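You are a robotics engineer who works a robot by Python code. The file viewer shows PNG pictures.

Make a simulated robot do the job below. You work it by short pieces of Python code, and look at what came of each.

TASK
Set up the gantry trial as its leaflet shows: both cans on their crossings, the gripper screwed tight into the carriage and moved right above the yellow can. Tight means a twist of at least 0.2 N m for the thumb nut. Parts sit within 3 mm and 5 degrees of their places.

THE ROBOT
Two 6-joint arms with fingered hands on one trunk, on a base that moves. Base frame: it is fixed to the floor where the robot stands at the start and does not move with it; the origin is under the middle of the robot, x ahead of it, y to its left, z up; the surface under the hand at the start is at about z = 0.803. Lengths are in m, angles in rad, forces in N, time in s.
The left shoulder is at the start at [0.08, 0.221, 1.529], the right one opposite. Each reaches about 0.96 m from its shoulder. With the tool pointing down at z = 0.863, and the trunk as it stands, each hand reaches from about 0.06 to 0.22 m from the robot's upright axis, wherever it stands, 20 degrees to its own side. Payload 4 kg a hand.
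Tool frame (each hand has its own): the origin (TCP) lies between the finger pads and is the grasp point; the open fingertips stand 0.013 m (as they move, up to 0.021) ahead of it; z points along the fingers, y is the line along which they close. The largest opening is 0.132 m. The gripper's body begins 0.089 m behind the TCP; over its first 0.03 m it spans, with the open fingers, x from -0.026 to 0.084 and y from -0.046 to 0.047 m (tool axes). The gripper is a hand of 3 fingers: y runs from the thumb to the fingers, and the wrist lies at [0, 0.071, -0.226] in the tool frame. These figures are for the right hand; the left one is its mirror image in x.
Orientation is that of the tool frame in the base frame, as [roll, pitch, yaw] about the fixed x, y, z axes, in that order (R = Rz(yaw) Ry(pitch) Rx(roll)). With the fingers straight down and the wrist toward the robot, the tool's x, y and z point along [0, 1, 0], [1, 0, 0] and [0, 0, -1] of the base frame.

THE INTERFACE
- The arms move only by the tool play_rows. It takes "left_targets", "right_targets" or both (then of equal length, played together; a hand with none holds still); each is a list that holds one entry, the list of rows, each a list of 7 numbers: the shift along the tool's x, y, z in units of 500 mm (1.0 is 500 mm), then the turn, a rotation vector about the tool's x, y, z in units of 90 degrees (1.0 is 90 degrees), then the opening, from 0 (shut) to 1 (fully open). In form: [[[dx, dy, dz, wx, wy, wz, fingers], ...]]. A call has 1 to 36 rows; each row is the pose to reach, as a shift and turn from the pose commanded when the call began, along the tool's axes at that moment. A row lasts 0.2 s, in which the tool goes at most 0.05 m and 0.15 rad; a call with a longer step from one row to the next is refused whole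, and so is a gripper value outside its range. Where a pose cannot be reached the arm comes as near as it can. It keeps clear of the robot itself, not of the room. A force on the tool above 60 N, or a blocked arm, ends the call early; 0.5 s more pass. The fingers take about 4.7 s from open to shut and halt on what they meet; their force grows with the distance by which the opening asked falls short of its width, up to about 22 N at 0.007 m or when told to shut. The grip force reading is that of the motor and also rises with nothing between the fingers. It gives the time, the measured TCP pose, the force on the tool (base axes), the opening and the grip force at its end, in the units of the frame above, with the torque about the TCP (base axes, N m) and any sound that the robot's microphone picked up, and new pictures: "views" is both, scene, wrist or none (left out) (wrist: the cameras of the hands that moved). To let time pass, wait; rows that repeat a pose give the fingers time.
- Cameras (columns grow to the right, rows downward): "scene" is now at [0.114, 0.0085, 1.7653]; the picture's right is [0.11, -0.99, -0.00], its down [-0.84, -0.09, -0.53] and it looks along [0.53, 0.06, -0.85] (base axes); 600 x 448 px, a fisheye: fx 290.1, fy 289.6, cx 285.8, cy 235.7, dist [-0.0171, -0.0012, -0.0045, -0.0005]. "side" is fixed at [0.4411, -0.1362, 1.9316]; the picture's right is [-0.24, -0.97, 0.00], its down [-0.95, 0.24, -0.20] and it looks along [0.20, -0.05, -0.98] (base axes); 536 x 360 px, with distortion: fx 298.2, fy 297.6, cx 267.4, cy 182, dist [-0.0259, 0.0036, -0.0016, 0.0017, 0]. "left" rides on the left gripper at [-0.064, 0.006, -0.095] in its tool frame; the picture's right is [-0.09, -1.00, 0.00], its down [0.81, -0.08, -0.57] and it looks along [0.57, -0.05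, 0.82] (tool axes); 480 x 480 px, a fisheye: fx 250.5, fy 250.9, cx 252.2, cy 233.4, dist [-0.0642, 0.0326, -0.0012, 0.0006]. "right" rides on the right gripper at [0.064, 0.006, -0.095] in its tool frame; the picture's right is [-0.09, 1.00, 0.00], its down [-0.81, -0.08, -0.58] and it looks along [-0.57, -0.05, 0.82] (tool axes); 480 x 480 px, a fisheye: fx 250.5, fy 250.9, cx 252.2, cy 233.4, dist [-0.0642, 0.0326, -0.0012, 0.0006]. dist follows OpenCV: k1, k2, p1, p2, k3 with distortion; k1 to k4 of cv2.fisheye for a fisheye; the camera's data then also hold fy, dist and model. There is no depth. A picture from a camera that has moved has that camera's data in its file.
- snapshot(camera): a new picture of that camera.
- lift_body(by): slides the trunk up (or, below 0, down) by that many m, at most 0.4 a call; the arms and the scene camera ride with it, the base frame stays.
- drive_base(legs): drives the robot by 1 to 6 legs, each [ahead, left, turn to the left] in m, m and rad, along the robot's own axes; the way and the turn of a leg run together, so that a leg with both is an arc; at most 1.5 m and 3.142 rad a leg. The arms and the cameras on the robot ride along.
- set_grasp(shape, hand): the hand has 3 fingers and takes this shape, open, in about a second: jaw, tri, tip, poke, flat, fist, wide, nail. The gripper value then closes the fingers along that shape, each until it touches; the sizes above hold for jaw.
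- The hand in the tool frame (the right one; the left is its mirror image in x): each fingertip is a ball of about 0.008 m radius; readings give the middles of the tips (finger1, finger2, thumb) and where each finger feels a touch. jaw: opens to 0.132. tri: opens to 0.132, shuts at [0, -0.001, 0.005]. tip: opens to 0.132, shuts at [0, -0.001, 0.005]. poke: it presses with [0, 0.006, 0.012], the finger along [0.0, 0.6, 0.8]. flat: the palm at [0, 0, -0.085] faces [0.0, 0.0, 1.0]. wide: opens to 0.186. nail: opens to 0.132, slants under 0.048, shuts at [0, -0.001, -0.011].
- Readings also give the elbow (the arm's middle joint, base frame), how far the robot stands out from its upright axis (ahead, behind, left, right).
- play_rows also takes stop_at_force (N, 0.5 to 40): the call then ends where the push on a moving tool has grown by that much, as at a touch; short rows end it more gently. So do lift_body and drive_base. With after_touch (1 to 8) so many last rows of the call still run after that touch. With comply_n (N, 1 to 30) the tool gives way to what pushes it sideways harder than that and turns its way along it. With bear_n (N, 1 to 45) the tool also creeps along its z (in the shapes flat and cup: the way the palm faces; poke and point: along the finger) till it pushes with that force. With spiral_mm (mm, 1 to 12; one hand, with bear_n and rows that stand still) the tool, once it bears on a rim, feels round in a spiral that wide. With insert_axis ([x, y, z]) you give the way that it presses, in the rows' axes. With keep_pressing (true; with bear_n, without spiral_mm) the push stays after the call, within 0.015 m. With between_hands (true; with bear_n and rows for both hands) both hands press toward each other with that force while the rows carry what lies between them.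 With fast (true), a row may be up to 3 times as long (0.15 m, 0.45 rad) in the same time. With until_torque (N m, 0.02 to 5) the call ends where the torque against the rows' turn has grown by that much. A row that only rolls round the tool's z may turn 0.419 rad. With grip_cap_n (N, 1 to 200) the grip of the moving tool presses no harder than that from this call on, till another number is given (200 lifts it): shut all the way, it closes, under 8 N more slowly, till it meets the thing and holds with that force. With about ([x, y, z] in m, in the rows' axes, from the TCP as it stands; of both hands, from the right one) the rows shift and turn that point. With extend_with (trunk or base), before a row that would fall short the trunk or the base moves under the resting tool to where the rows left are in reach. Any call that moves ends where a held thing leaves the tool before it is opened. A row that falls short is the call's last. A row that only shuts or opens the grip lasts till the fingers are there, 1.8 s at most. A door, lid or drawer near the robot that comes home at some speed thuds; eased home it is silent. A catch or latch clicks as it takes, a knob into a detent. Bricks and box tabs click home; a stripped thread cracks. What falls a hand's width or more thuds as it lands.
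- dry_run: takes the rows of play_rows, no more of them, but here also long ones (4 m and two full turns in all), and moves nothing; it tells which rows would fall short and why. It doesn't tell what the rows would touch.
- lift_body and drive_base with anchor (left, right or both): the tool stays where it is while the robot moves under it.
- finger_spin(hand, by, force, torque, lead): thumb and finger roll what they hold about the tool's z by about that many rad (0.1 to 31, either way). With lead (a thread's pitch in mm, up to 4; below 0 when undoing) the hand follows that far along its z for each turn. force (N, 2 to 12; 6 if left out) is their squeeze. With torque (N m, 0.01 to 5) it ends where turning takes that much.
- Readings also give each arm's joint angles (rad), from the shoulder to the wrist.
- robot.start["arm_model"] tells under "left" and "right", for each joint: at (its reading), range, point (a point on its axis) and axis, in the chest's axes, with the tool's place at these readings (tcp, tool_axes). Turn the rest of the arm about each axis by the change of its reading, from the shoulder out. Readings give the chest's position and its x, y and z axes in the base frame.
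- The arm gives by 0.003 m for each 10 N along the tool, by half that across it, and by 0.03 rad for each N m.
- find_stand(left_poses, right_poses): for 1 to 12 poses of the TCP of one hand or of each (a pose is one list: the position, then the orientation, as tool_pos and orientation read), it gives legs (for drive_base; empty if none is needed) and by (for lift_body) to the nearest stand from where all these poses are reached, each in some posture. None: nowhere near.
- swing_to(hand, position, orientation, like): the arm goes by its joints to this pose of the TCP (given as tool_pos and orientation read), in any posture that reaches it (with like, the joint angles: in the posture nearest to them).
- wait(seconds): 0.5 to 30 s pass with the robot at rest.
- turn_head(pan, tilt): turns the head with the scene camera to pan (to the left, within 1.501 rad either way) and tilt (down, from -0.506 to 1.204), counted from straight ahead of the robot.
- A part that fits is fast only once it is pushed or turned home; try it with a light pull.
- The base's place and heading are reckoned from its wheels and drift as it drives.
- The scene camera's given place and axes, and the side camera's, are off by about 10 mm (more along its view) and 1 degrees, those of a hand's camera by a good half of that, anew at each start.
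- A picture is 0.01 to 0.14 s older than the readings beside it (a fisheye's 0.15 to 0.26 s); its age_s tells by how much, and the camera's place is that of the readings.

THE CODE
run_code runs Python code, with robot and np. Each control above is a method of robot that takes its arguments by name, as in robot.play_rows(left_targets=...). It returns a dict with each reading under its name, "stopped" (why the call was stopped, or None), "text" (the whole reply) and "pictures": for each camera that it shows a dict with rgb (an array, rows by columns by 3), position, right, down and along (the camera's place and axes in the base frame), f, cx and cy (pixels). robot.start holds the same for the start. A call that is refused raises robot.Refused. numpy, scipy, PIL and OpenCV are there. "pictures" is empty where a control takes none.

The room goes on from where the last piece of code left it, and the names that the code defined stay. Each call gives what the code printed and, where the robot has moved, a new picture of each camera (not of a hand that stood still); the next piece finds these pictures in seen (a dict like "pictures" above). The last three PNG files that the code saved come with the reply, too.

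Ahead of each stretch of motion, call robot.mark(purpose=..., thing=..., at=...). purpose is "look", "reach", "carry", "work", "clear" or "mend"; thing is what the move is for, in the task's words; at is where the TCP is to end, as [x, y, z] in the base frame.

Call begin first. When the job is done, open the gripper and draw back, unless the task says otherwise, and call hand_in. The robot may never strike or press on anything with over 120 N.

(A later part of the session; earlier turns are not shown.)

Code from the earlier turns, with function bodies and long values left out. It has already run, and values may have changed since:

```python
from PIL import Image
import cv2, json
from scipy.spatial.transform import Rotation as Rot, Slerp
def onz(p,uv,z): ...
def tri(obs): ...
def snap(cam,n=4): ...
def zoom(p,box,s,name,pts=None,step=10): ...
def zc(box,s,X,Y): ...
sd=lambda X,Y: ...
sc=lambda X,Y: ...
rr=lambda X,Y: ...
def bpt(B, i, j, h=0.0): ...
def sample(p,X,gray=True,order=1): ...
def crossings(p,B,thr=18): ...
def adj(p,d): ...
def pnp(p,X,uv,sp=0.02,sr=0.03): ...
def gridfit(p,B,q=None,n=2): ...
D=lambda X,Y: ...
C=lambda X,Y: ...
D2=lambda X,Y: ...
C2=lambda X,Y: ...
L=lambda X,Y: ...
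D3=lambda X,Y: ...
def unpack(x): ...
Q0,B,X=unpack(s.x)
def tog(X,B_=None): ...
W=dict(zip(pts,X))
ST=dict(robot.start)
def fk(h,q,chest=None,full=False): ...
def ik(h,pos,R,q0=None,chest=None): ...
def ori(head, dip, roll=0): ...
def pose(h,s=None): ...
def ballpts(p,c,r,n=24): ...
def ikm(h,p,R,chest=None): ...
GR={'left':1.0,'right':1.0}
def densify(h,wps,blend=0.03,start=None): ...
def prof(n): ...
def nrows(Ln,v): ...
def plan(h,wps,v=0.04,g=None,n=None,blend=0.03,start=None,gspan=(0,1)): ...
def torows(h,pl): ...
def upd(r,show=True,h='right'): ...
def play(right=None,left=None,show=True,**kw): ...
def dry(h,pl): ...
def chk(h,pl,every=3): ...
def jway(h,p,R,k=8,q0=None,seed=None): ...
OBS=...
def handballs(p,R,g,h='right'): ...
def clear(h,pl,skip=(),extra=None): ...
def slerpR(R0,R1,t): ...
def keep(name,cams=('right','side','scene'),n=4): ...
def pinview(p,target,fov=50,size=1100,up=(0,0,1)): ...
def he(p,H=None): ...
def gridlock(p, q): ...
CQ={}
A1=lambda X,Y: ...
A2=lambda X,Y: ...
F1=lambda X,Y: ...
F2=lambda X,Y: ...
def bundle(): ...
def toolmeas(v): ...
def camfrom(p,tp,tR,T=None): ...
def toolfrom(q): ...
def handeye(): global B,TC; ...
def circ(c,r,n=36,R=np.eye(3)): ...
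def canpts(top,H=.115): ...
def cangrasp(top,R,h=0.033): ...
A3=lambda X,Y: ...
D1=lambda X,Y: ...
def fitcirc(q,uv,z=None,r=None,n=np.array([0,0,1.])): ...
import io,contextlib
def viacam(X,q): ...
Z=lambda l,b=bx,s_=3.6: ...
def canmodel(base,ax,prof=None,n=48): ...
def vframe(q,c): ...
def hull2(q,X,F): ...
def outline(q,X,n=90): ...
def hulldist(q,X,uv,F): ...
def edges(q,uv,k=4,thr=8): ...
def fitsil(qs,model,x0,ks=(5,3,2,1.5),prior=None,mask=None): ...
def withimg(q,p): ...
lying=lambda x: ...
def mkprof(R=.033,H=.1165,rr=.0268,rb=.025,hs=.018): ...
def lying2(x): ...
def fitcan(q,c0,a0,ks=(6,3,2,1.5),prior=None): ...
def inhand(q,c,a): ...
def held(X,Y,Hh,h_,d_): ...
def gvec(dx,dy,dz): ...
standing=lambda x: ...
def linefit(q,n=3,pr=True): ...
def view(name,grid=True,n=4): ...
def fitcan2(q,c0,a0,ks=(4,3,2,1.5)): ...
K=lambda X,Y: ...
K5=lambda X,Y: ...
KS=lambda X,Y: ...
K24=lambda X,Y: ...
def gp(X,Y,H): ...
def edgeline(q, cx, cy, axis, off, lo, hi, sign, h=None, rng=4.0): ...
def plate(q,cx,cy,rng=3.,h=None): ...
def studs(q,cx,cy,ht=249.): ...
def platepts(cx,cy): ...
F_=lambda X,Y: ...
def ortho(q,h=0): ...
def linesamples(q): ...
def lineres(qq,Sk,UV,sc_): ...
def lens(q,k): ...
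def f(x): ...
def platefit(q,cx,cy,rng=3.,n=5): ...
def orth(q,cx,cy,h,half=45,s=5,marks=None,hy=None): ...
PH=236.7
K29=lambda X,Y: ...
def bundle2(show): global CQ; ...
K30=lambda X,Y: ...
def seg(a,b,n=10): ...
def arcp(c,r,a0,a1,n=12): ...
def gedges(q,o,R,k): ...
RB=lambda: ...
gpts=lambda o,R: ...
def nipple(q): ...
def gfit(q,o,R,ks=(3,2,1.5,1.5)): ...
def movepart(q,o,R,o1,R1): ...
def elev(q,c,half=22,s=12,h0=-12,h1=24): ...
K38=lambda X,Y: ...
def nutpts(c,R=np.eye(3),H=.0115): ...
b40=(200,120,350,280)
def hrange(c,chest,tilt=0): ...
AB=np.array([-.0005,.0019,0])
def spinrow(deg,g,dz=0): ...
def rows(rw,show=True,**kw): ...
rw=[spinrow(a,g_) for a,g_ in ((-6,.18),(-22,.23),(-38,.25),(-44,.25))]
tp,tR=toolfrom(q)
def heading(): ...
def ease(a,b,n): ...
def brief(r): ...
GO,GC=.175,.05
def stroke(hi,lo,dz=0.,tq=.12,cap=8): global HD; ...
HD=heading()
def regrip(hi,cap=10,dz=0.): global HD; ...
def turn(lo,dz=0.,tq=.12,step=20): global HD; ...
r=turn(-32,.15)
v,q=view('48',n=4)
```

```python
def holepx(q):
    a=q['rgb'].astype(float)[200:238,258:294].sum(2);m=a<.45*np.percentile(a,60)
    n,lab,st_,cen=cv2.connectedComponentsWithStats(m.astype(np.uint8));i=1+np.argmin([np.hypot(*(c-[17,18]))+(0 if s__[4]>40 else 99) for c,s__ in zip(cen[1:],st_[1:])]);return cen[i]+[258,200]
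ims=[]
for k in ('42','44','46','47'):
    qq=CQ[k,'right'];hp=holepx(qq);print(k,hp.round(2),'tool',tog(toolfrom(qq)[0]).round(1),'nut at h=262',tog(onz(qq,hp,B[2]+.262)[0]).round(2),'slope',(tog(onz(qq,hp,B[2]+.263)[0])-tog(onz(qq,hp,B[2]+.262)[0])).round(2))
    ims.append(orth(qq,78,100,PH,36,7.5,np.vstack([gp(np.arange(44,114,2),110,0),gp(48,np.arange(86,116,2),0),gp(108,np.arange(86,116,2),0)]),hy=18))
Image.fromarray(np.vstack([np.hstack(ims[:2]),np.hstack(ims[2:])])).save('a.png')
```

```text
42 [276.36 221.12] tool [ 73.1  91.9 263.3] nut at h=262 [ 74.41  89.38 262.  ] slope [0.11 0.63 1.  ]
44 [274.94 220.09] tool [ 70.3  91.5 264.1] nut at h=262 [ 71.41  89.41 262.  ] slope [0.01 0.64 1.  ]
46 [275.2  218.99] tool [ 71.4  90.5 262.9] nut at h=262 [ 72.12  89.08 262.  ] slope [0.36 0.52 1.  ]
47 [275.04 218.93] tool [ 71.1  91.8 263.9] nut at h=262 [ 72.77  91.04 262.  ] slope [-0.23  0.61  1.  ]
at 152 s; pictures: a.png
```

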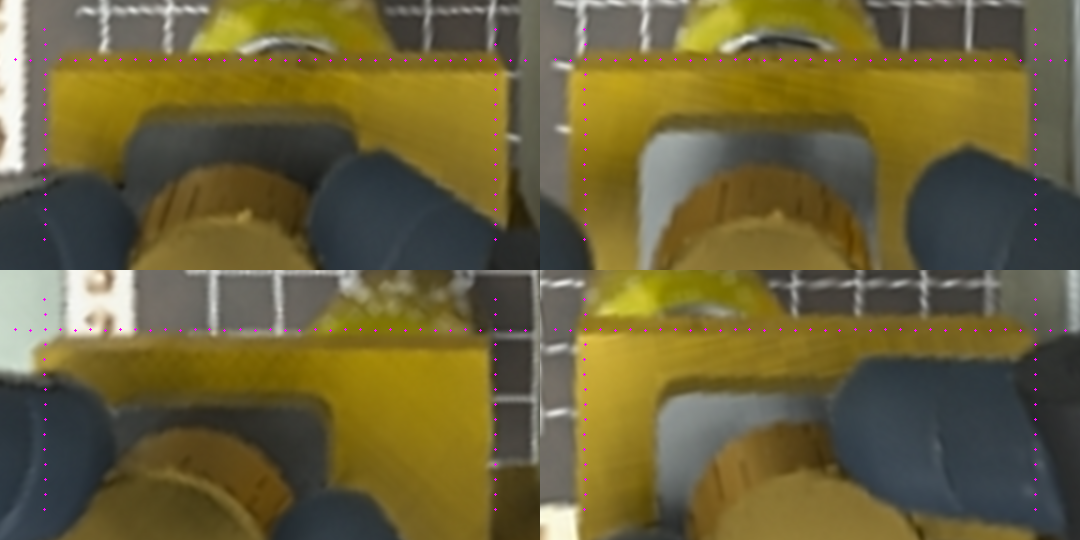

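```python
def rundown(hi,lo,nmax,dz0=0.,dz=.25):
    for i in range(nmax):
        with contextlib.redirect_stdout(io.StringIO()): r=regrip(hi,dz=dz0)
        t_=r.get('right_touch');hp=holepx(snap('right',1))
        if r['stopped'] or r['right_grip_force']<4 or abs(hp[0]-275.5)>4 or abs(hp[1]-220.5)>4: print('check',r['stopped'],r['right_grip_force'],hp,t_);return r
        dz0=float(np.clip((220.6-hp[1])*.5,-.5,.8));print(i,hp.round(1),end=' ')
        r=turn(lo,dz)
        if r['stopped']: return r
    return r
r=rundown(24,-32,7,dz0=1.4)
v,q=view('49',n=4);zoom(q,b40,5,'a.png');print(tog(toolfrom(q)[0]))
```

```text
0 [275.9 221.6] t 156.4 h -32.1 pos [0.7796, -0.2849, 1.0768] F [1.9, 0.8, 0.9] M [0.03, -0.02, 0.02] w 0.0172 grip 7.0 | None []
1 [275.8 220. ] t 160.9 h -32.1 pos [0.7795, -0.2853, 1.0776] F [0.8, 0.4, 0.2] M [0.0, 0.0, 0.03] w 0.0161 grip 10.0 | None []
2 [275.3 220.6] t 165.3 h -32.3 pos [0.7792, -0.2855, 1.0767] F [-2.3, 0.2, -0.9] M [0.0, 0.03, 0.06] w 0.0152 grip 10.0 | None []
3 [274.9 221.7] t 169.8 h -32.3 pos [0.78, -0.2857, 1.0771] F [0.3, 2.1, -0.8] M [0.0, 0.01, -0.01] w 0.017 grip 6.4 | None []
4 [275.7 220.4] t 174.0 h -32.3 pos [0.78, -0.2848, 1.0765] F [0.0, -1.2, -0.3] M [0.02, 0.03, 0.03] w 0.0166 grip 7.0 | None []
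5 [274.6 221.5] t 178.3 h -32.3 pos [0.7802, -0.2867, 1.077] F [0.7, 0.9, 0.0] M [-0.01, -0.01, 0.0] w 0.0159 grip 6.9 | None []
6 [274.6 219.9] t 182.4 h -32.1 pos [0.7808, -0.2864, 1.0766] F [-1.0, 1.2, -0.5] M [-0.02, 0.0, 0.04] w 0.0169 grip 9.9 | None []
36 [-0.0058  0.0017 -0.0045 -0.0024 -0.0063  0.0312] 0.10827572678492098
lines 389 median px 0.093
[ 71.349   90.845  261.2621]
at 182 s; pictures: scene, side, a.png
```

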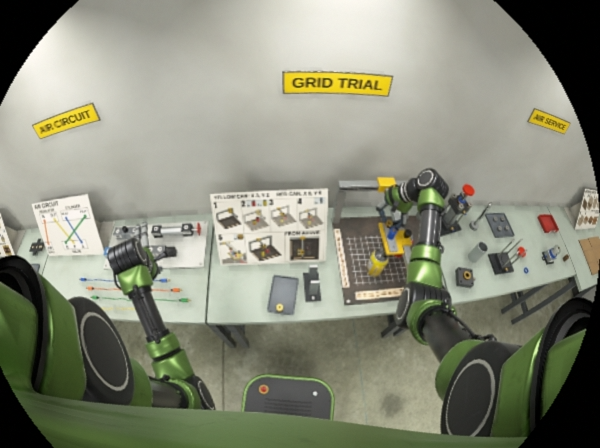

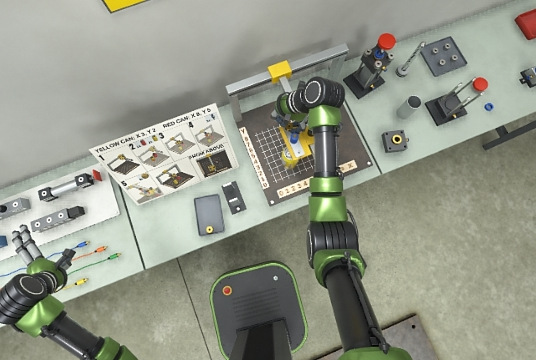

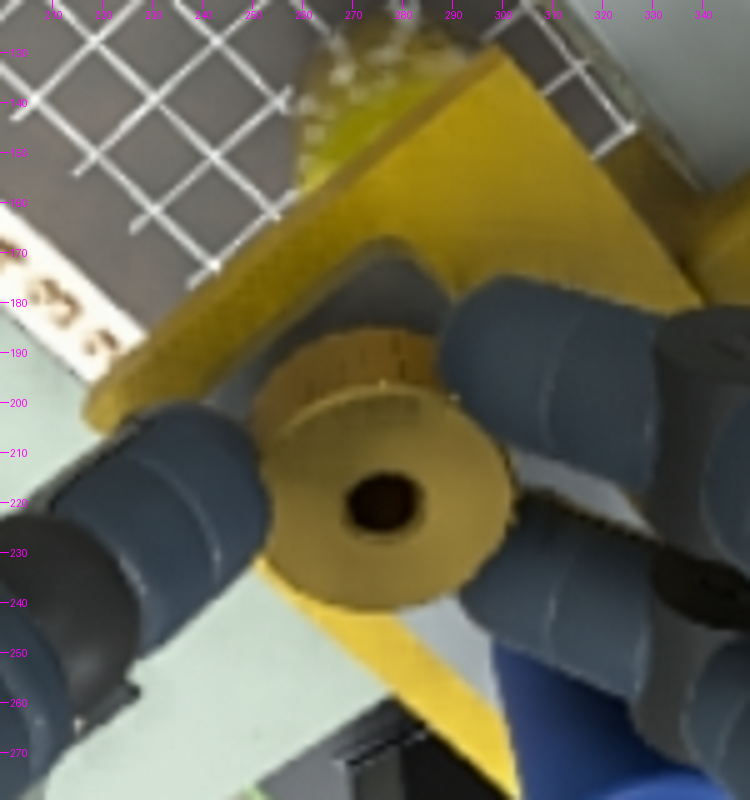

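```python
def nuth(qq,cx=72.5,cy=49.):
    for _ in range(4):
        a=[edgeline(qq,cx,cy,0,-25.6,52,58,1,PH,2.5)+25.6,edgeline(qq,cx,cy,0,35.3,46,58,-1,PH,2.5)-35.3];cx=np.nanmean(a)
        cy=edgeline(qq,cx,cy,1,60,-24,-6,-1,PH-6,2.5)-60
    hp=holepx(qq);a0=tog(onz(qq,hp,B[2]+.262)[0]);sl=(tog(onz(qq,hp,B[2]+.263)[0])-a0)[:2];d=np.array([cx,cy+42.3])-a0[:2]
    return np.round([cx,cy,262+d@sl/(sl@sl)],2)
for k in ('42','44','45','46','48','49'): print(k,nuth(CQ[k,'right']),holepx(CQ[k,'right']).round(1),tog(toolfrom(CQ[k,'right'])[0]).round(1))
```

```text
42 [ 74.21  48.8  264.6 ] [276.4 221.1] [ 73.1  91.9 263.3]
44 [ 71.54  48.87 264.73] [274.9 220.1] [ 70.3  91.5 264.1]
45 [ 71.99  47.83 264.11] [275.  218.4] [ 71.5  90.5 264.4]
46 [ 71.99  47.76 263.15] [275.2 219. ] [ 71.4  90.5 262.9]
48 [ 71.85  47.59 263.04] [275.4 218.9] [ 71.3  90.6 263.3]
49 [ 72.05  47.69 262.12] [276.1 220.1] [ 71.3  90.8 261.3]
at 182 s; pictures: none, as the robot has not moved
```

```python
r=rundown(24,-32,12,dz0=.2,dz=.16)
v,q=view('50',n=4);zoom(q,b40,5,'a.png');print(tog(toolfrom(q)[0]),nuth(q))
```

```text
0 [275.8 221.4] t 186.9 h -32.1 pos [0.7785, -0.2851, 1.0768] F [0.5, -0.8, -0.2] M [0.0, 0.0, 0.08] w 0.0174 grip 7.0 | None []
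1 [275.6 221.7] t 191.1 h -32.2 pos [0.7808, -0.2865, 1.0754] F [1.8, 0.3, 0.9] M [-0.01, 0.0, 0.03] w 0.0168 grip 6.8 | None []
2 [275.8 220.7] t 196.0 h -32.2 pos [0.7798, -0.2865, 1.0767] F [-0.4, 0.1, 0.3] M [-0.01, -0.02, 0.01] w 0.0151 grip 9.8 | None []
3 [273.7 221.3] t 200.8 h -32.0 pos [0.7804, -0.2871, 1.0779] F [0.1, 0.8, -0.2] M [-0.02, -0.01, 0.01] w 0.0159 grip 9.8 | None []
4 [272.7 220.7] t 205.0 h -32.2 pos [0.7802, -0.2861, 1.0768] F [-1.4, -1.4, 0.6] M [0.0, 0.05, 0.06] w 0.0155 grip 8.2 | None []
5 [274.3 220.5] t 209.5 h -32.0 pos [0.7812, -0.2871, 1.0767] F [-0.3, 1.5, -0.6] M [0.01, 0.01, 0.01] w 0.0156 grip 7.3 | None []
6 [275.7 220.1] t 214.0 h -32.1 pos [0.7814, -0.2867, 1.0767] F [-0.9, 0.3, 1.0] M [0.01, 0.03, 0.02] w 0.0168 grip 9.4 | None []
7 [273.3 221.5] t 219.1 h -32.1 pos [0.7827, -0.2863, 1.0755] F [0.2, -2.5, 0.9] M [-0.08, -0.01, -0.03] w 0.0157 grip 9.7 | None []
8 [275.3 221.6] t 223.6 h -32.2 pos [0.7806, -0.2869, 1.0765] F [0.2, -1.5, 0.4] M [-0.04, -0.05, 0.04] w 0.0165 grip 7.7 | None []
9 [274.5 220.8] t 228.9 h -32.1 pos [0.7819, -0.2864, 1.0765] F [0.5, -2.4, -0.5] M [-0.02, 0.06, 0.05] w 0.0177 grip 9.9 | None []
10 [274.6 220.3] t 233.1 h -32.3 pos [0.7806, -0.2868, 1.0755] F [0.1, -0.6, 0.1] M [0.0, -0.02, 0.05] w 0.0179 grip 10.3 | None []
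11 [274.6 218.4] t 237.4 h -32.3 pos [0.7811, -0.286, 1.0765] F [-3.5, 1.4, 0.7] M [0.05, 0.0, -0.01] w 0.0189 grip 10.1 | None []
38 [-0.0054  0.0008 -0.0049 -0.0005 -0.0036  0.0294] 0.1543387994702878
lines 384 median px 0.097
[ 71.7805  91.2318 260.7647] [ 72.3   48.02 260.46]
at 237 s; pictures: scene, side, a.png
```

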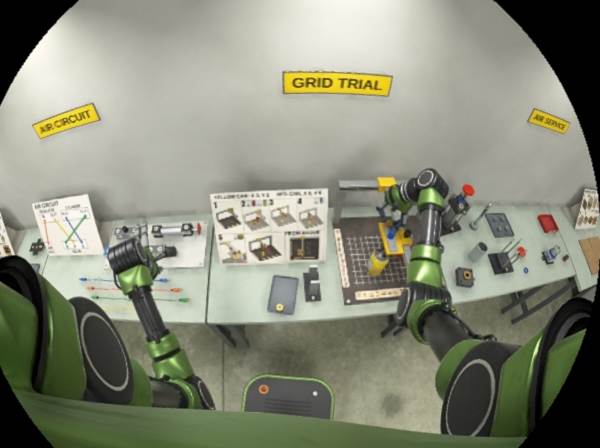

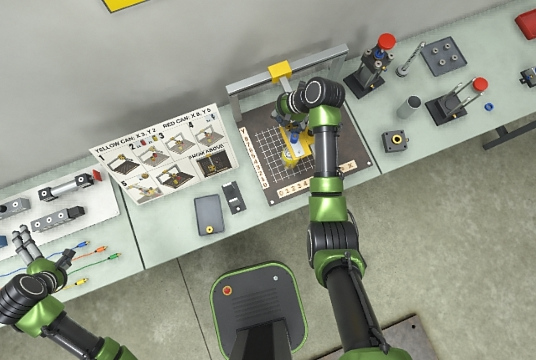

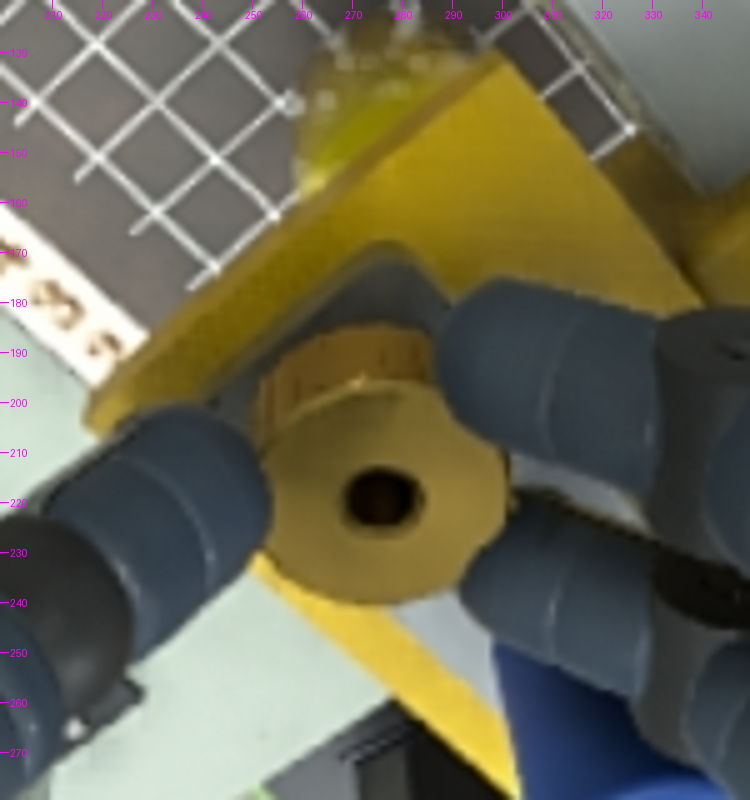

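```python
def regrip(hi,cap=10,dz=0.,sh=(0,0,0)):
    global HD
    back=HD-hi;rw=[spinrow(a,GO,dz) for a in ease(0,back,max(2,nrows(abs(back),23)))]+[spinrow(back,0.,dz)];s3=pose('right')[1].T@np.array(sh)/.5
    rw=[spinrow(0,GO)]+[[a[0]+s3[0],a[1]+s3[1],a[2]+s3[2]]+a[3:] for a in rw]
    r=rows(rw,show=False,grip_cap_n=cap);HD=hi;brief(r);return r
def rundown(hi,lo,nmax,dz0=0.,sh=(0,0,0)):
    for i in range(nmax):
        with contextlib.redirect_stdout(io.StringIO()): r=regrip(hi,dz=dz0,sh=sh)
        dz0=0;sh=(0,0,0);hp=holepx(snap('right',1))
        if r['stopped'] or r['right_grip_force']<4 or abs(hp[0]-275.5)>4.5 or abs(hp[1]-220.5)>4.5: print('check',r['stopped'],r['right_grip_force'],hp,r.get('right_touch'));return r
        print(i,hp.round(1),end=' ');r=turn(lo,(hi-lo)/360*.9)
        if r['stopped']: return r
    return r
r=rundown(24,-32,12,dz0=1.2,sh=(-.0008,.0003,0))
v,q=view('51',n=4);zoom(q,b40,5,'a.png');print(tog(toolfrom(q)[0]),nuth(q))
```

```text
0 [276.5 221.9] t 241.9 h -32.3 pos [0.7814, -0.2869, 1.0752] F [2.6, 0.3, -0.6] M [0.0, 0.0, 0.11] w 0.0183 grip 10.0 | None []
1 [276.7 221. ] t 246.3 h -30.8 pos [0.783, -0.2866, 1.0751] F [2.6, -0.8, -0.2] M [0.03, 0.01, 0.13] w 0.0177 grip 9.8 | stopped in row 4 (right hand): the torque grew by the amount asked; the commanded pose is now the measured one []
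38 [-0.0064 -0.0024 -0.0043  0.0016 -0.0048 -0.0168] 0.1332635682680441
lines 428 median px 0.096
[ 72.5965  93.2292 260.0013] [ 72.76  48.36 260.92]
at 246 s; pictures: scene, side, a.png
```

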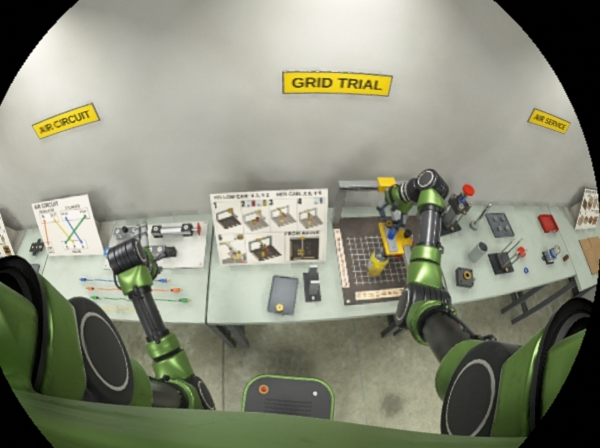

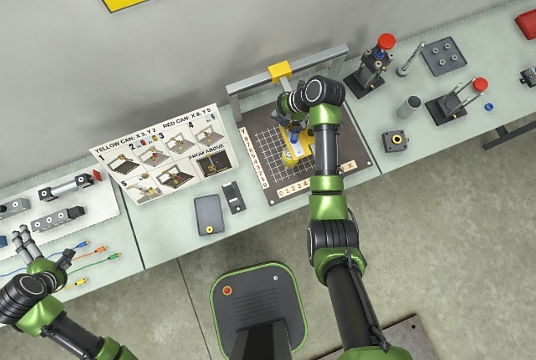

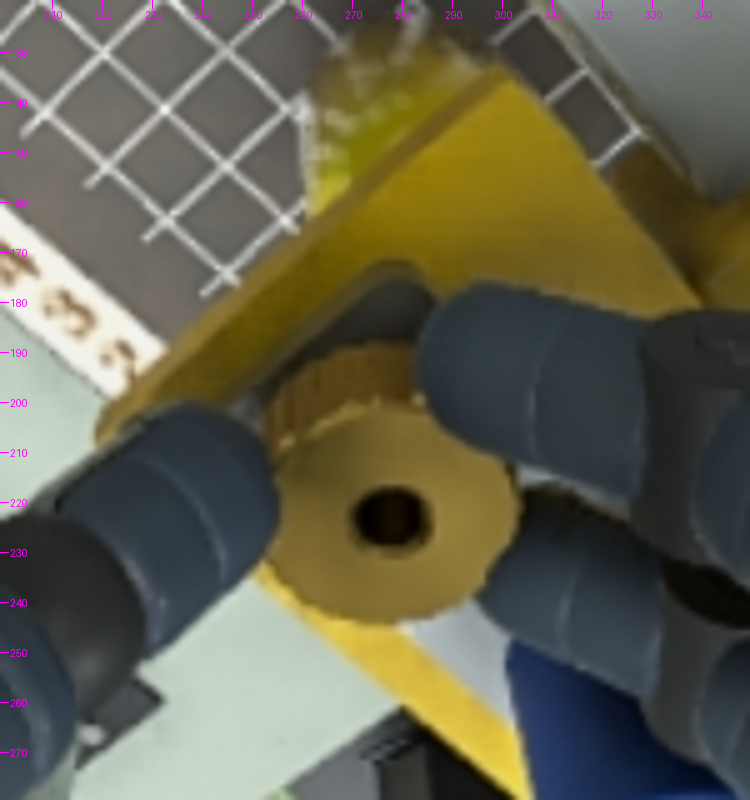

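```python
r=regrip(22,cap=200,sh=gvec(-1,-1,0),dz=.2);print(r.get('right_touch'))
if r['right_grip_force']<19:
    r=rows([spinrow(0,0.)]*3,show=False);brief(r)
r=turn(2,tq=.30,step=4);print(r.get('right_touch'),r['right_fingertips'])
v,q=view('52',n=4);zoom(q,(235,170,315,255),9,'a.png');print(nuth(q))
```

```text
t 249.4 h 22.1 pos [0.7781, -0.2845, 1.0746] F [-0.4, 0.3, 0.7] M [-0.02, 0.01, 0.05] w 0.0191 grip 20.8 | None []
[[0.0092, 0.01, 0.0043], [-0.0091, 0.0117, 0.0053], [0.0015, -0.0104, 0.0028]]
t 251.3 h 2.2 pos [0.7818, -0.2848, 1.0741] F [3.4, 0.7, -0.1] M [0.01, -0.01, 0.15] w 0.0174 grip 22.4 | None []
[[0.0071, 0.0087, 0.0037], [-0.0096, 0.0129, 0.0044], [0.0001, -0.01, 0.0022]] [[0.0121, 0.0123, 0.0033], [-0.0115, 0.0174, 0.0057], [0.0, -0.0157, 0.0023]]
43 [-0.0047  0.0023 -0.0046 -0.0056  0.0002  0.0234] 0.1262049003821402
lines 451 median px 0.101
[ 71.37  48.88 261.04]
at 251 s; pictures: scene, right, side, a.png
```

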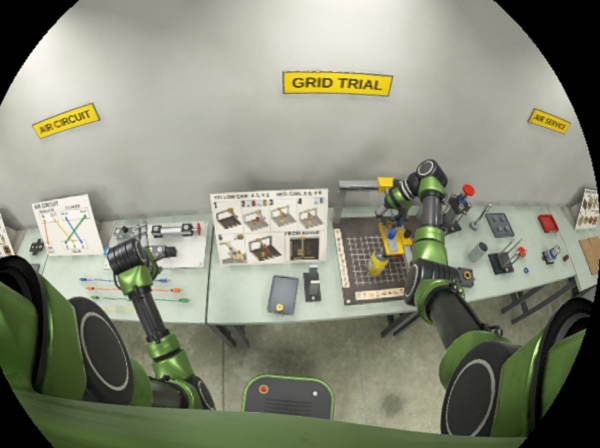

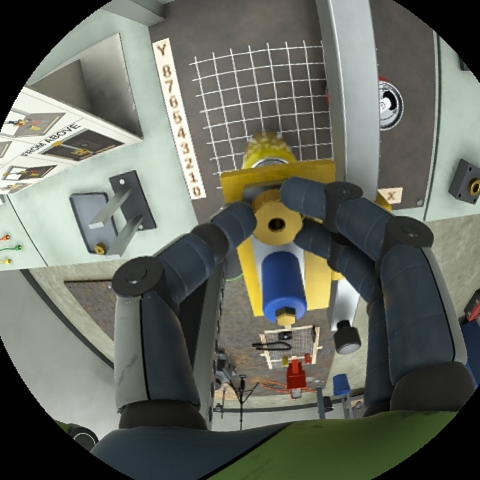

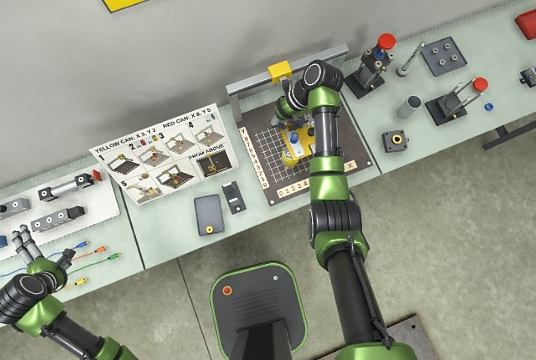

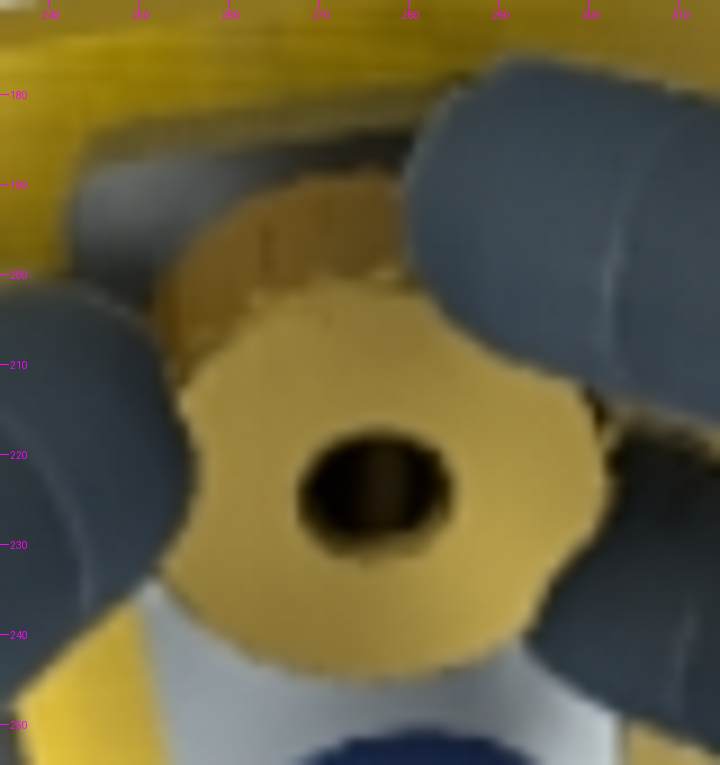

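```python
for i in range(2):
    r=rows([spinrow(3,0.),spinrow(7,0.),spinrow(7,0.),spinrow(7,0.)],show=False,until_torque=.2);HD=HD-7 if not r['stopped'] else heading();brief(r);print('  ',r.get('right_mean force'),r.get('right_touch'),r['right_fingertips'],holepx(snap('right',1)).round(1))
    if r['stopped'] or abs(r['right_ft_force'][0])>6 or r['right_moment'][2]>.27: break
print([k for k in r if k.startswith('right')])
v,q=view('53',n=4);zoom(q,(235,170,315,255),9,'a.png');print(nuth(q),tog(toolfrom(q)[0]))
```

```text
t 252.2 h -4.9 pos [0.7819, -0.285, 1.0743] F [4.1, -1.5, 1.1] M [-0.01, 0.02, 0.23] w 0.0172 grip 21.8 | None []
   [3.59, -0.42, 0.23] [[0.0068, 0.0095, 0.0035], [-0.0094, 0.0131, 0.0054], [-0.0001, -0.0092, 0.0032]] [[0.0121, 0.0123, 0.0033], [-0.0114, 0.0175, 0.0049], [-0.0001, -0.0149, 0.0029]] [277.  224.3]
t 253.1 h -11.7 pos [0.782, -0.2853, 1.0742] F [4.4, -1.0, 0.4] M [-0.02, 0.0, 0.24] w 0.0173 grip 21.9 | None []
   [3.65, -0.62, -0.11] [[0.0068, 0.0088, 0.0049], [-0.0094, 0.0136, 0.0047], [-0.0008, -0.0098, 0.0025]] [[0.0121, 0.0123, 0.0033], [-0.0114, 0.0175, 0.0049], [-0.0001, -0.0149, 0.0029]] [277.7 224.3]
['right_tool_pos', 'right_orientation', 'right_ft_force', 'right_mean force', 'right_moment', 'right_width', 'right_grip_force', 'right_shape', 'right_fingertips', 'right_touch', 'right_joint angles', 'right_elbow', "right joints allow a turn about the tool's z of"]
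43 [-0.0048 -0.0013 -0.0046  0.0015 -0.0025  0.0123] 0.12879868075581039
lines 438 median px 0.105
[ 73.44  48.35 261.01] [ 72.465   93.3718 259.6613]
at 253 s; pictures: scene, right, side, a.png
```

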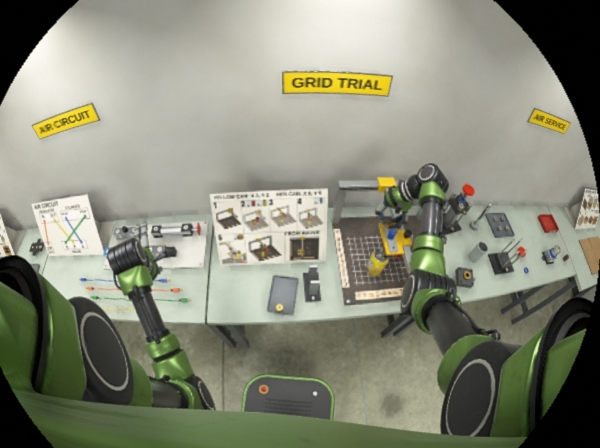

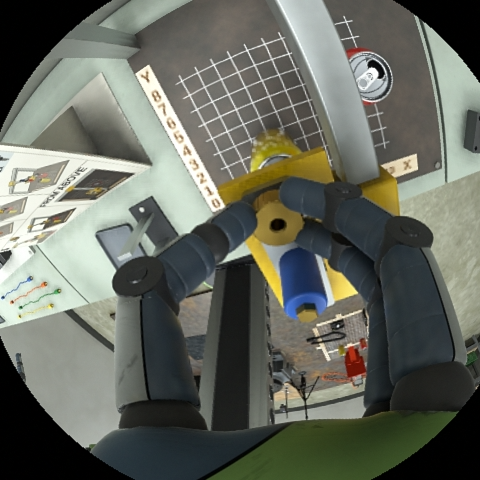

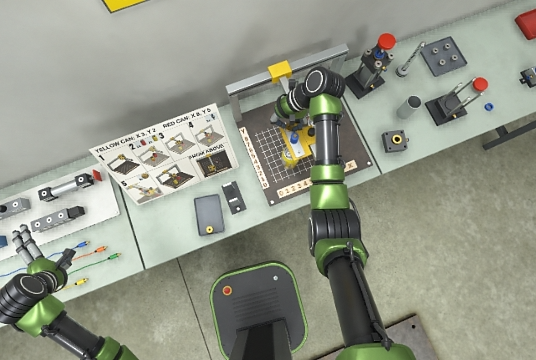

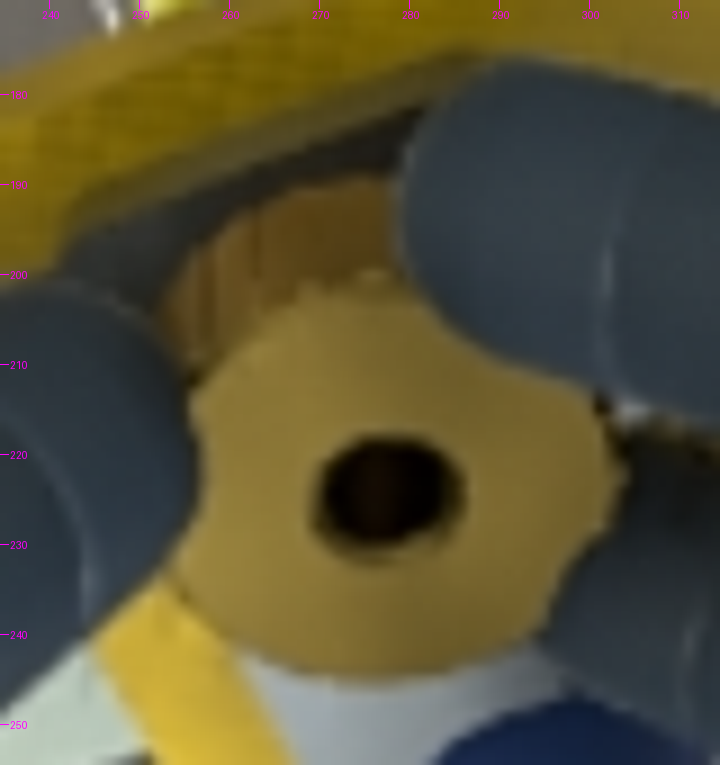

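```python
def tighten(lo,goal=.29,stepd=7,nmax=8):
    global HD
    ms=[]
    for i in range(nmax):
        a=min(stepd,HD-lo)
        if a<3: break
        r=rows([spinrow(a/2,0.),spinrow(a,0.),spinrow(a,0.)],show=False,until_torque=.2);HD=HD-a if not r['stopped'] else heading();brief(r);print('  ',r['right_fingertips'],holepx(snap('right',1)).round(1));ms.append(r['right_moment'][2])
        if r['stopped'] or np.hypot(*r['right_ft_force'][:2])>7 or (len(ms)>1 and np.mean(ms[-2:])>=goal) or ms[-1]>goal+.05: break
    return ms
print(tighten(-32,goal=.28))
```

```text
t 254.0 h -18.9 pos [0.7814, -0.2855, 1.0747] F [4.5, -2.7, -0.1] M [-0.01, 0.02, 0.1] w 0.0168 grip 22.3 | None []
   [[0.0115, 0.0103, 0.0032], [-0.0118, 0.0186, 0.0061], [-0.0001, -0.0149, 0.0029]] [277.4 226. ]
t 254.9 h -25.8 pos [0.7827, -0.2857, 1.0746] F [4.3, -3.1, 0.4] M [-0.03, 0.04, 0.21] w 0.0166 grip 22.2 | None []
   [[0.0117, 0.0077, 0.0028], [-0.0118, 0.0186, 0.0061], [0.0001, -0.0135, 0.0016]] [278.3 228. ]
t 256.1 h -32.0 pos [0.7824, -0.2875, 1.0746] F [4.3, -3.2, -0.1] M [-0.05, 0.01, 0.29] w 0.0164 grip 21.7 | None []
   [[0.0117, 0.0072, 0.0032], [-0.0118, 0.0186, 0.0061], [0.0001, -0.0135, 0.0016]] [278.6 228.8]
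[0.1, 0.21, 0.29]
at 256 s; pictures: scene, right, side
```

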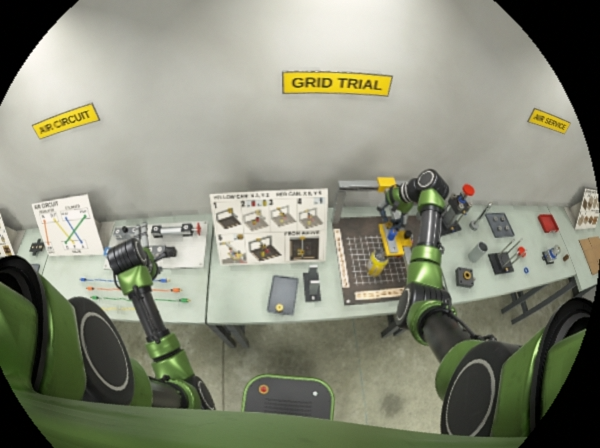

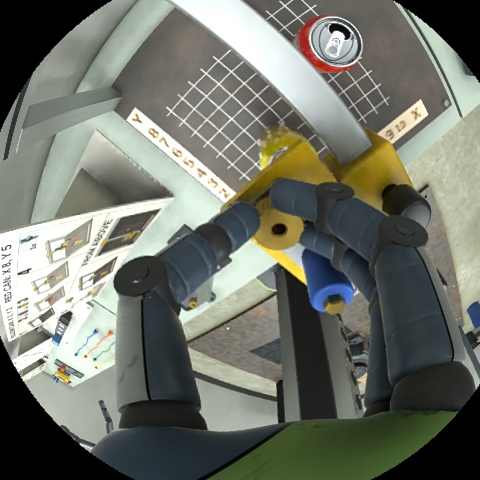

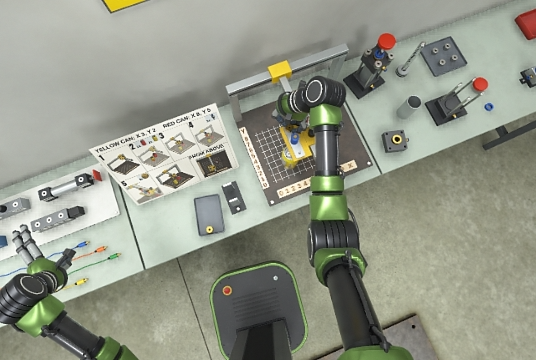

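```python
print(ST['right_touch'])
r=upd(robot.wait(seconds=0.5),show=False);brief(r);print(r['right_touch'],r.get('right_mean force'))
v,q=view('54',n=4);zoom(q,(220,150,400,330),5.5,'a.png');print(tog(toolfrom(q)[0]))
```

```text
[[0.0063, 0.0069, 0.0031], [-0.0117, 0.0161, 0.0054], [-0.0012, -0.0078, 0.0018]]
t 256.6 h -32.0 pos [0.7824, -0.2875, 1.0746] F [3.9, -2.2, 0.0] M [-0.05, 0.04, 0.29] w 0.0165 grip 22.1 | None []
[[0.0056, 0.0068, 0.0028], [-0.0106, 0.0154, 0.0062], [-0.0007, -0.0075, 0.0022]] [3.31, -2.67, -0.04]
37 [-0.0055 -0.0007 -0.0051  0.     -0.0047 -0.0007] 0.11519910556071694
lines 443 median px 0.098
[ 74.0627  92.7291 259.527 ]
at 257 s; pictures: scene, side, a.png
```

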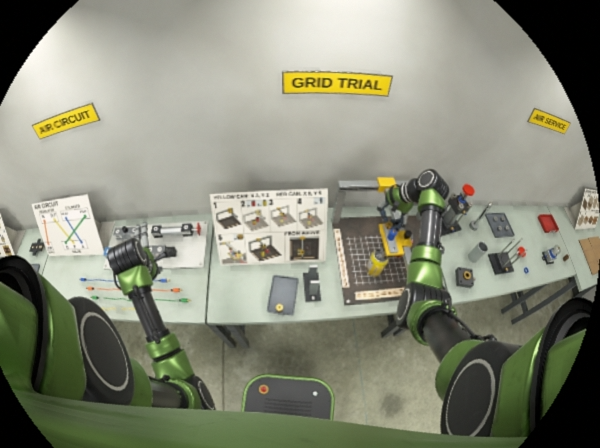

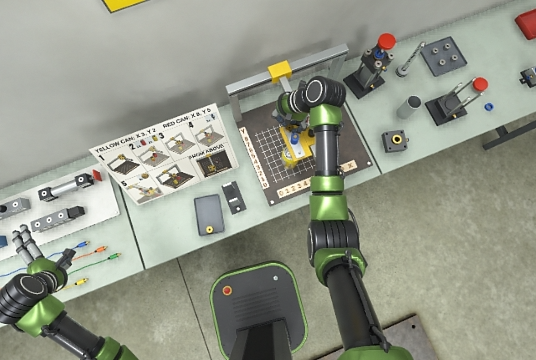

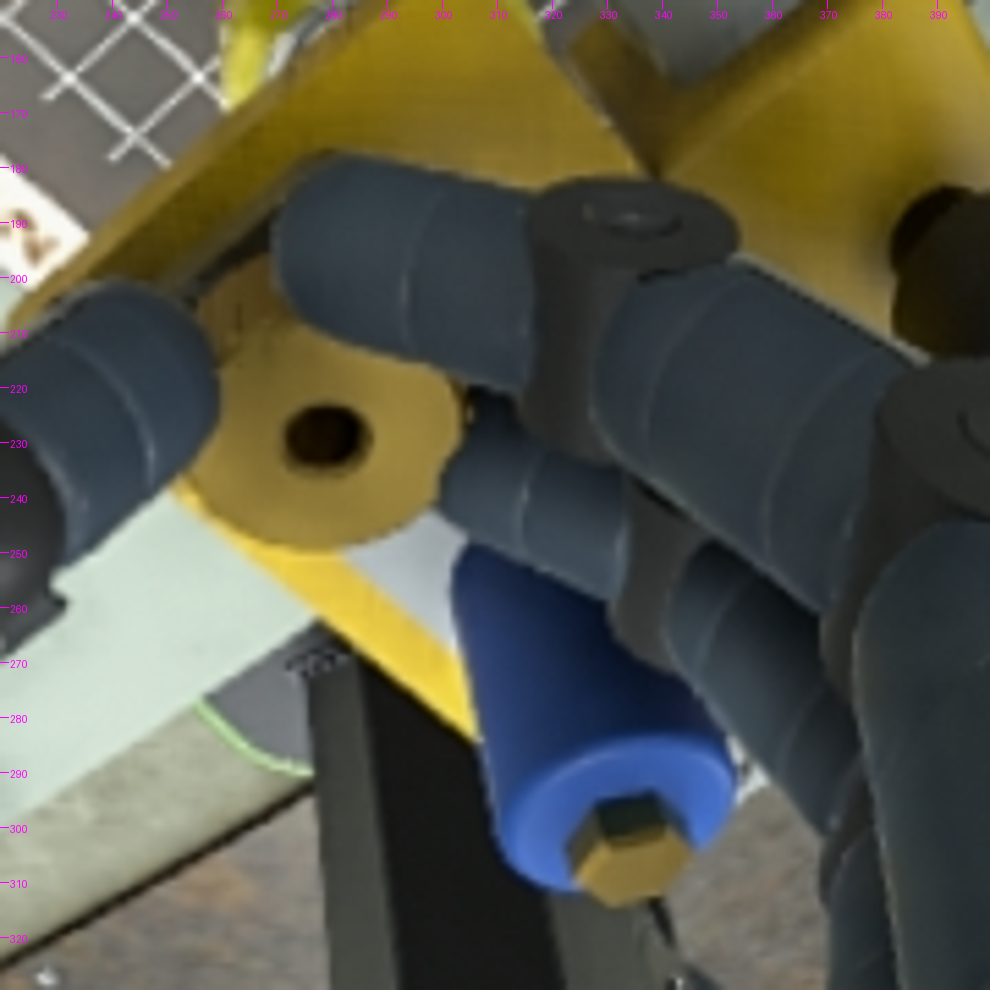

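```python
p_,R_=pose('right');nutn=p_+gvec(-1,-87,4)
q_=np.array([-.1,.4,0,1.4,-.5,-1.6,-2.4])
for h_ in range(250,140,-6):
    R=ori(h_,90);q_,e=ik('right',nutn-R@AB,R,q_);print(h_,q_.round(2),round(e,4))
    if e>1e-3: break
OBS['nutF']=((59,77,240),(86,103,262));OBS['carr']=((47,-12,215),(152,110,243))
Rn=ori(-2,90);pn=W['nutN']+gvec(-6,1,1)-Rn@np.array([0,.002,-.0015]);pre=pn+[0,0,.04]
GR['right']=.22
pl=[(p_,R_,.22)]+plan('right',[(p_+[0,0,.04],R_),(gp(-10,75,312),ori(-25,90)),(gp(-200,-40,215),ori(-10,90)),(pre+gvec(6,0,70),Rn),(pre,Rn)],v=.044,g=.3,blend=.04)
clear('right',pl[3:]+[(pn,Rn,.3)]);print(robot.dry_run(right_targets=[torows('right',pl+[(pn,Rn,.3)])])['text'][:200])
Rl=ori(200,90);hov=nutn+[0,0,.033]-Rl@AB
w2=[(pn+[0,0,.04],Rn),(gp(-270,-75,115),ori(45,90)),(gp(-200,-60,170),ori(105,90)),(gp(-110,-35,230),ori(160,90)),(gp(-5,-5,305),ori(195,90)),(hov+gvec(-10,0,8),Rl),(hov,Rl)]
pl2=plan('right',w2,v=.046,g=.1,blend=.05,start=(pn,Rn));sv=ST['right_joint angles'];ST['right_joint angles']=ikm('right',pn,Rn)[0];GR['right']=.1;chk('right',pl2,3);clear('right',pl2[2:]);ST['right_joint angles']=sv;GR['right']=0.
```

```text
250 [ 0.12  0.18  0.    1.74 -0.15 -1.24 -2.92] 0.0
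244 [ 0.1   0.19  0.    1.73 -0.23 -1.26 -2.8 ] 0.0
238 [ 0.09  0.2   0.    1.72 -0.31 -1.29 -2.68] 0.0
232 [ 0.08  0.21  0.    1.71 -0.38 -1.32 -2.57] 0.0
226 [ 0.06  0.22  0.    1.69 -0.44 -1.36 -2.47] 0.0
220 [ 0.05  0.23  0.    1.68 -0.5  -1.41 -2.37] 0.0
214 [ 0.04  0.24  0.    1.66 -0.55 -1.46 -2.27] 0.0
208 [ 0.03  0.26  0.    1.63 -0.59 -1.51 -2.17] 0.0
202 [ 0.03  0.28  0.    1.61 -0.63 -1.57 -2.08] 0.0
196 [ 0.02  0.29  0.    1.59 -0.66 -1.62 -2.  ] 0.0
190 [ 0.02  0.31  0.    1.56 -0.69 -1.68 -1.91] 0.0
184 [ 0.01  0.33  0.    1.53 -0.71 -1.74 -1.83] 0.0
178 [ 0.01  0.35  0.    1.5  -0.72 -1.8  -1.74] 0.0
172 [ 0.01  0.37  0.    1.47 -0.73 -1.86 -1.66] 0.0
166 [ 0.02  0.39  0.    1.44 -0.73 -1.92 -1.57] 0.0
160 [ 0.02  0.41  0.    1.41 -0.72 -1.97 -1.49] 0.0
154 [ 0.03  0.42  0.    1.39 -0.71 -2.01 -1.4 ] 0.0051
right 15 rows; ik 0.0 [-0.54  0.23  0.    0.91  0.78 -0.88  1.71] [('table', (-1, 14, 0)), ('blue', (14, 0, 4)), ('nutF', (31, 0, 0)), ('carr', (50, 0, 0)), ('stand', (56, 9, 0))]
every row is in reach
right fingertips at the last pose, as now bent (base frame): [[0.565, 0.057, 0.82], [0.54, 0.046, 0.817], [0.554, 0.079, 0.821]]
0 [0.554 0.062 0.835] [-0.54  0.21  0.    0.98  0.75 -0.92  1.75] 0.0 wrist [ 0.552 -0.008  1.061] elbow [ 0.29 -0.16  1.22]
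3 [0.557 0.052 0.884] [-0.5   0.18  0.    1.16  0.72 -1.23  1.62] 0.0 wrist [ 0.573 -0.017  1.11 ] elbow [ 0.29 -0.17  1.22]
6 [0.561 0.035 0.916] [-0.46  0.23  0.    1.19  0.68 -1.58  1.33] 0.0 wrist [ 0.604 -0.021  1.141] elbow [ 0.31 -0.17  1.23]
9 [0.569 0.012 0.94 ] [-0.43  0.29  0.    1.19  0.58 -1.88  1.  ] 0.0 wrist [ 0.631 -0.023  1.166] elbow [ 0.32 -0.16  1.24]
11 [ 0.576 -0.006  0.955] [-0.42  0.31  0.    1.19  0.45 -2.01  0.76] 0.01 wrist [ 0.64  -0.022  1.176] elbow [ 0.33 -0.16  1.24]
12 [ 0.579 -0.015  0.962] [-0.43  0.3   0.    1.2   0.37 -2.01  0.63] 0.027 wrist [ 0.637 -0.021  1.174] elbow [ 0.33 -0.16  1.24]
13 [ 0.582 -0.024  0.969] [-0.43  0.29  0.    1.21  0.28 -2.01  0.48] 0.041 wrist [ 0.633 -0.022  1.174] elbow [ 0.32 -0.16  1.24]
14 [ 0.585 -0.033  0.977] [-0.43  0.27  0.    1.25  0.19 -2.01  0.31] 0.053 wrist [ 0.627 -0.026  1.176] elbow [ 0.32 -0.17  1.23]
15 [ 0.59  -0.043  0.985] [-0.42  0.24  0.    1.3   0.08 -2.01  0.13] 0.062 wrist [ 0.621 -0.034  1.18 ] elbow [ 0.31 -0.17  1.23]
16 [ 0.595 -0.055  0.993] [-0.4   0.21  0.    1.35 -0.04 -2.01 -0.08] 0.068 wrist [ 0.617 -0.043  1.187] elbow [ 0.3  -0.18  1.23]
17 [ 0.6   -0.068  1.002] [-0.38  0.2   0.    1.4  -0.17 -2.01 -0.29] 0.07 wrist [ 0.615 -0.053  1.196] elbow [ 0.3  -0.18  1.22]
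18 [ 0.605 -0.08   1.01 ] [-0.37  0.19  0.    1.45 -0.28 -2.01 -0.5 ] 0.068 wrist [ 0.615 -0.06   1.207] elbow [ 0.29 -0.18  1.22]
19 [ 0.611 -0.092  1.019] [-0.36  0.19  0.    1.48 -0.39 -2.01 -0.7 ] 0.062 wrist [ 0.617 -0.065  1.219] elbow [ 0.29 -0.18  1.22]
20 [ 0.616 -0.104  1.028] [-0.35  0.19  0.    1.51 -0.49 -2.01 -0.88] 0.053 wrist [ 0.621 -0.069  1.232] elbow [ 0.3  -0.19  1.22]
21 [ 0.622 -0.117  1.036] [-0.34  0.2   0.    1.54 -0.58 -2.01 -1.06] 0.042 wrist [ 0.626 -0.072  1.246] elbow [ 0.3  -0.18  1.22]
22 [ 0.629 -0.134  1.049] [-0.32  0.22  0.    1.57 -0.65 -2.01 -1.24] 0.028 wrist [ 0.632 -0.079  1.264] elbow [ 0.31 -0.19  1.23]
23 [ 0.639 -0.156  1.065] [-0.29  0.24  0.    1.61 -0.71 -2.01 -1.42] 0.013 wrist [ 0.641 -0.091  1.286] elbow [ 0.32 -0.19  1.23]
24 [ 0.649 -0.179  1.082] [-0.25  0.26  0.    1.64 -0.75 -1.99 -1.6 ] 0.0 wrist [ 0.65  -0.108  1.308] elbow [ 0.32 -0.19  1.23]
27 [ 0.684 -0.264  1.117] [-0.06  0.28  0.    1.71 -0.68 -1.74 -2.04] 0.0 wrist [ 0.662 -0.196  1.343] elbow [ 0.34 -0.21  1.23]
29 [ 0.696 -0.3    1.112] [ 0.02  0.3   0.    1.67 -0.65 -1.66 -2.11] 0.0 wrist [ 0.672 -0.234  1.337] elbow [ 0.34 -0.23  1.24]
right 28 rows; ik 0.0702 [ 0.02  0.3   0.    1.67 -0.65 -1.66 -2.11] [('blue', (12, 27, 4)), ('stand', (33, 9, 4)), ('knobY', (39, 27, 8)), ('carr', (44, 27, 0)), ('table', (49, 0, 0))]
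at 257 s; pictures: scene, side
```

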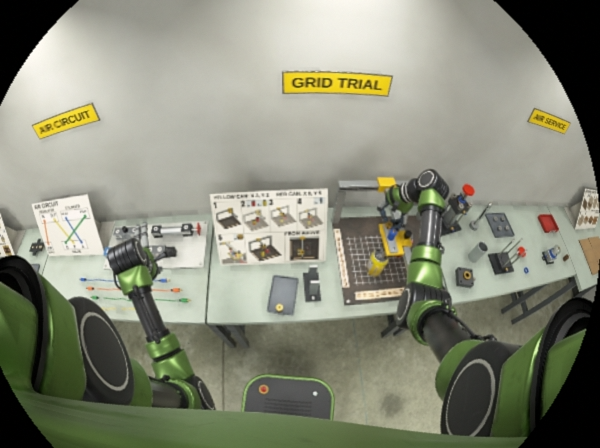

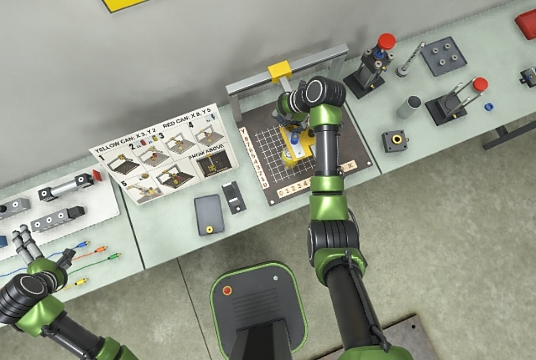

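```python
import inspect
print(pose('right'))
print(len(pl), pl[0], pl[-1], pre, pn)
```

```text
(array([ 0.7824, -0.2875,  1.0746]), array([[ 0.8483, -0.5295, -0.0076],
       [-0.5295, -0.8483,  0.0066],
       [-0.01  , -0.0016, -0.9999]]))
17 (array([ 0.7824, -0.2875,  1.0746]), array([[ 0.8483, -0.5295, -0.0076],
       [-0.5295, -0.8483,  0.0066],
       [-0.01  , -0.0016, -0.9999]]), 0.22) (array([0.554 , 0.0626, 0.8636]), array([[ 0.9994, -0.0349,  0.    ],
       [-0.0349, -0.9994, -0.    ],
       [ 0.    , -0.    , -1.    ]]), 0.3) [0.554  0.0626 0.8636] [0.554  0.0626 0.8236]
at 257 s; pictures: none, as the robot has not moved
```

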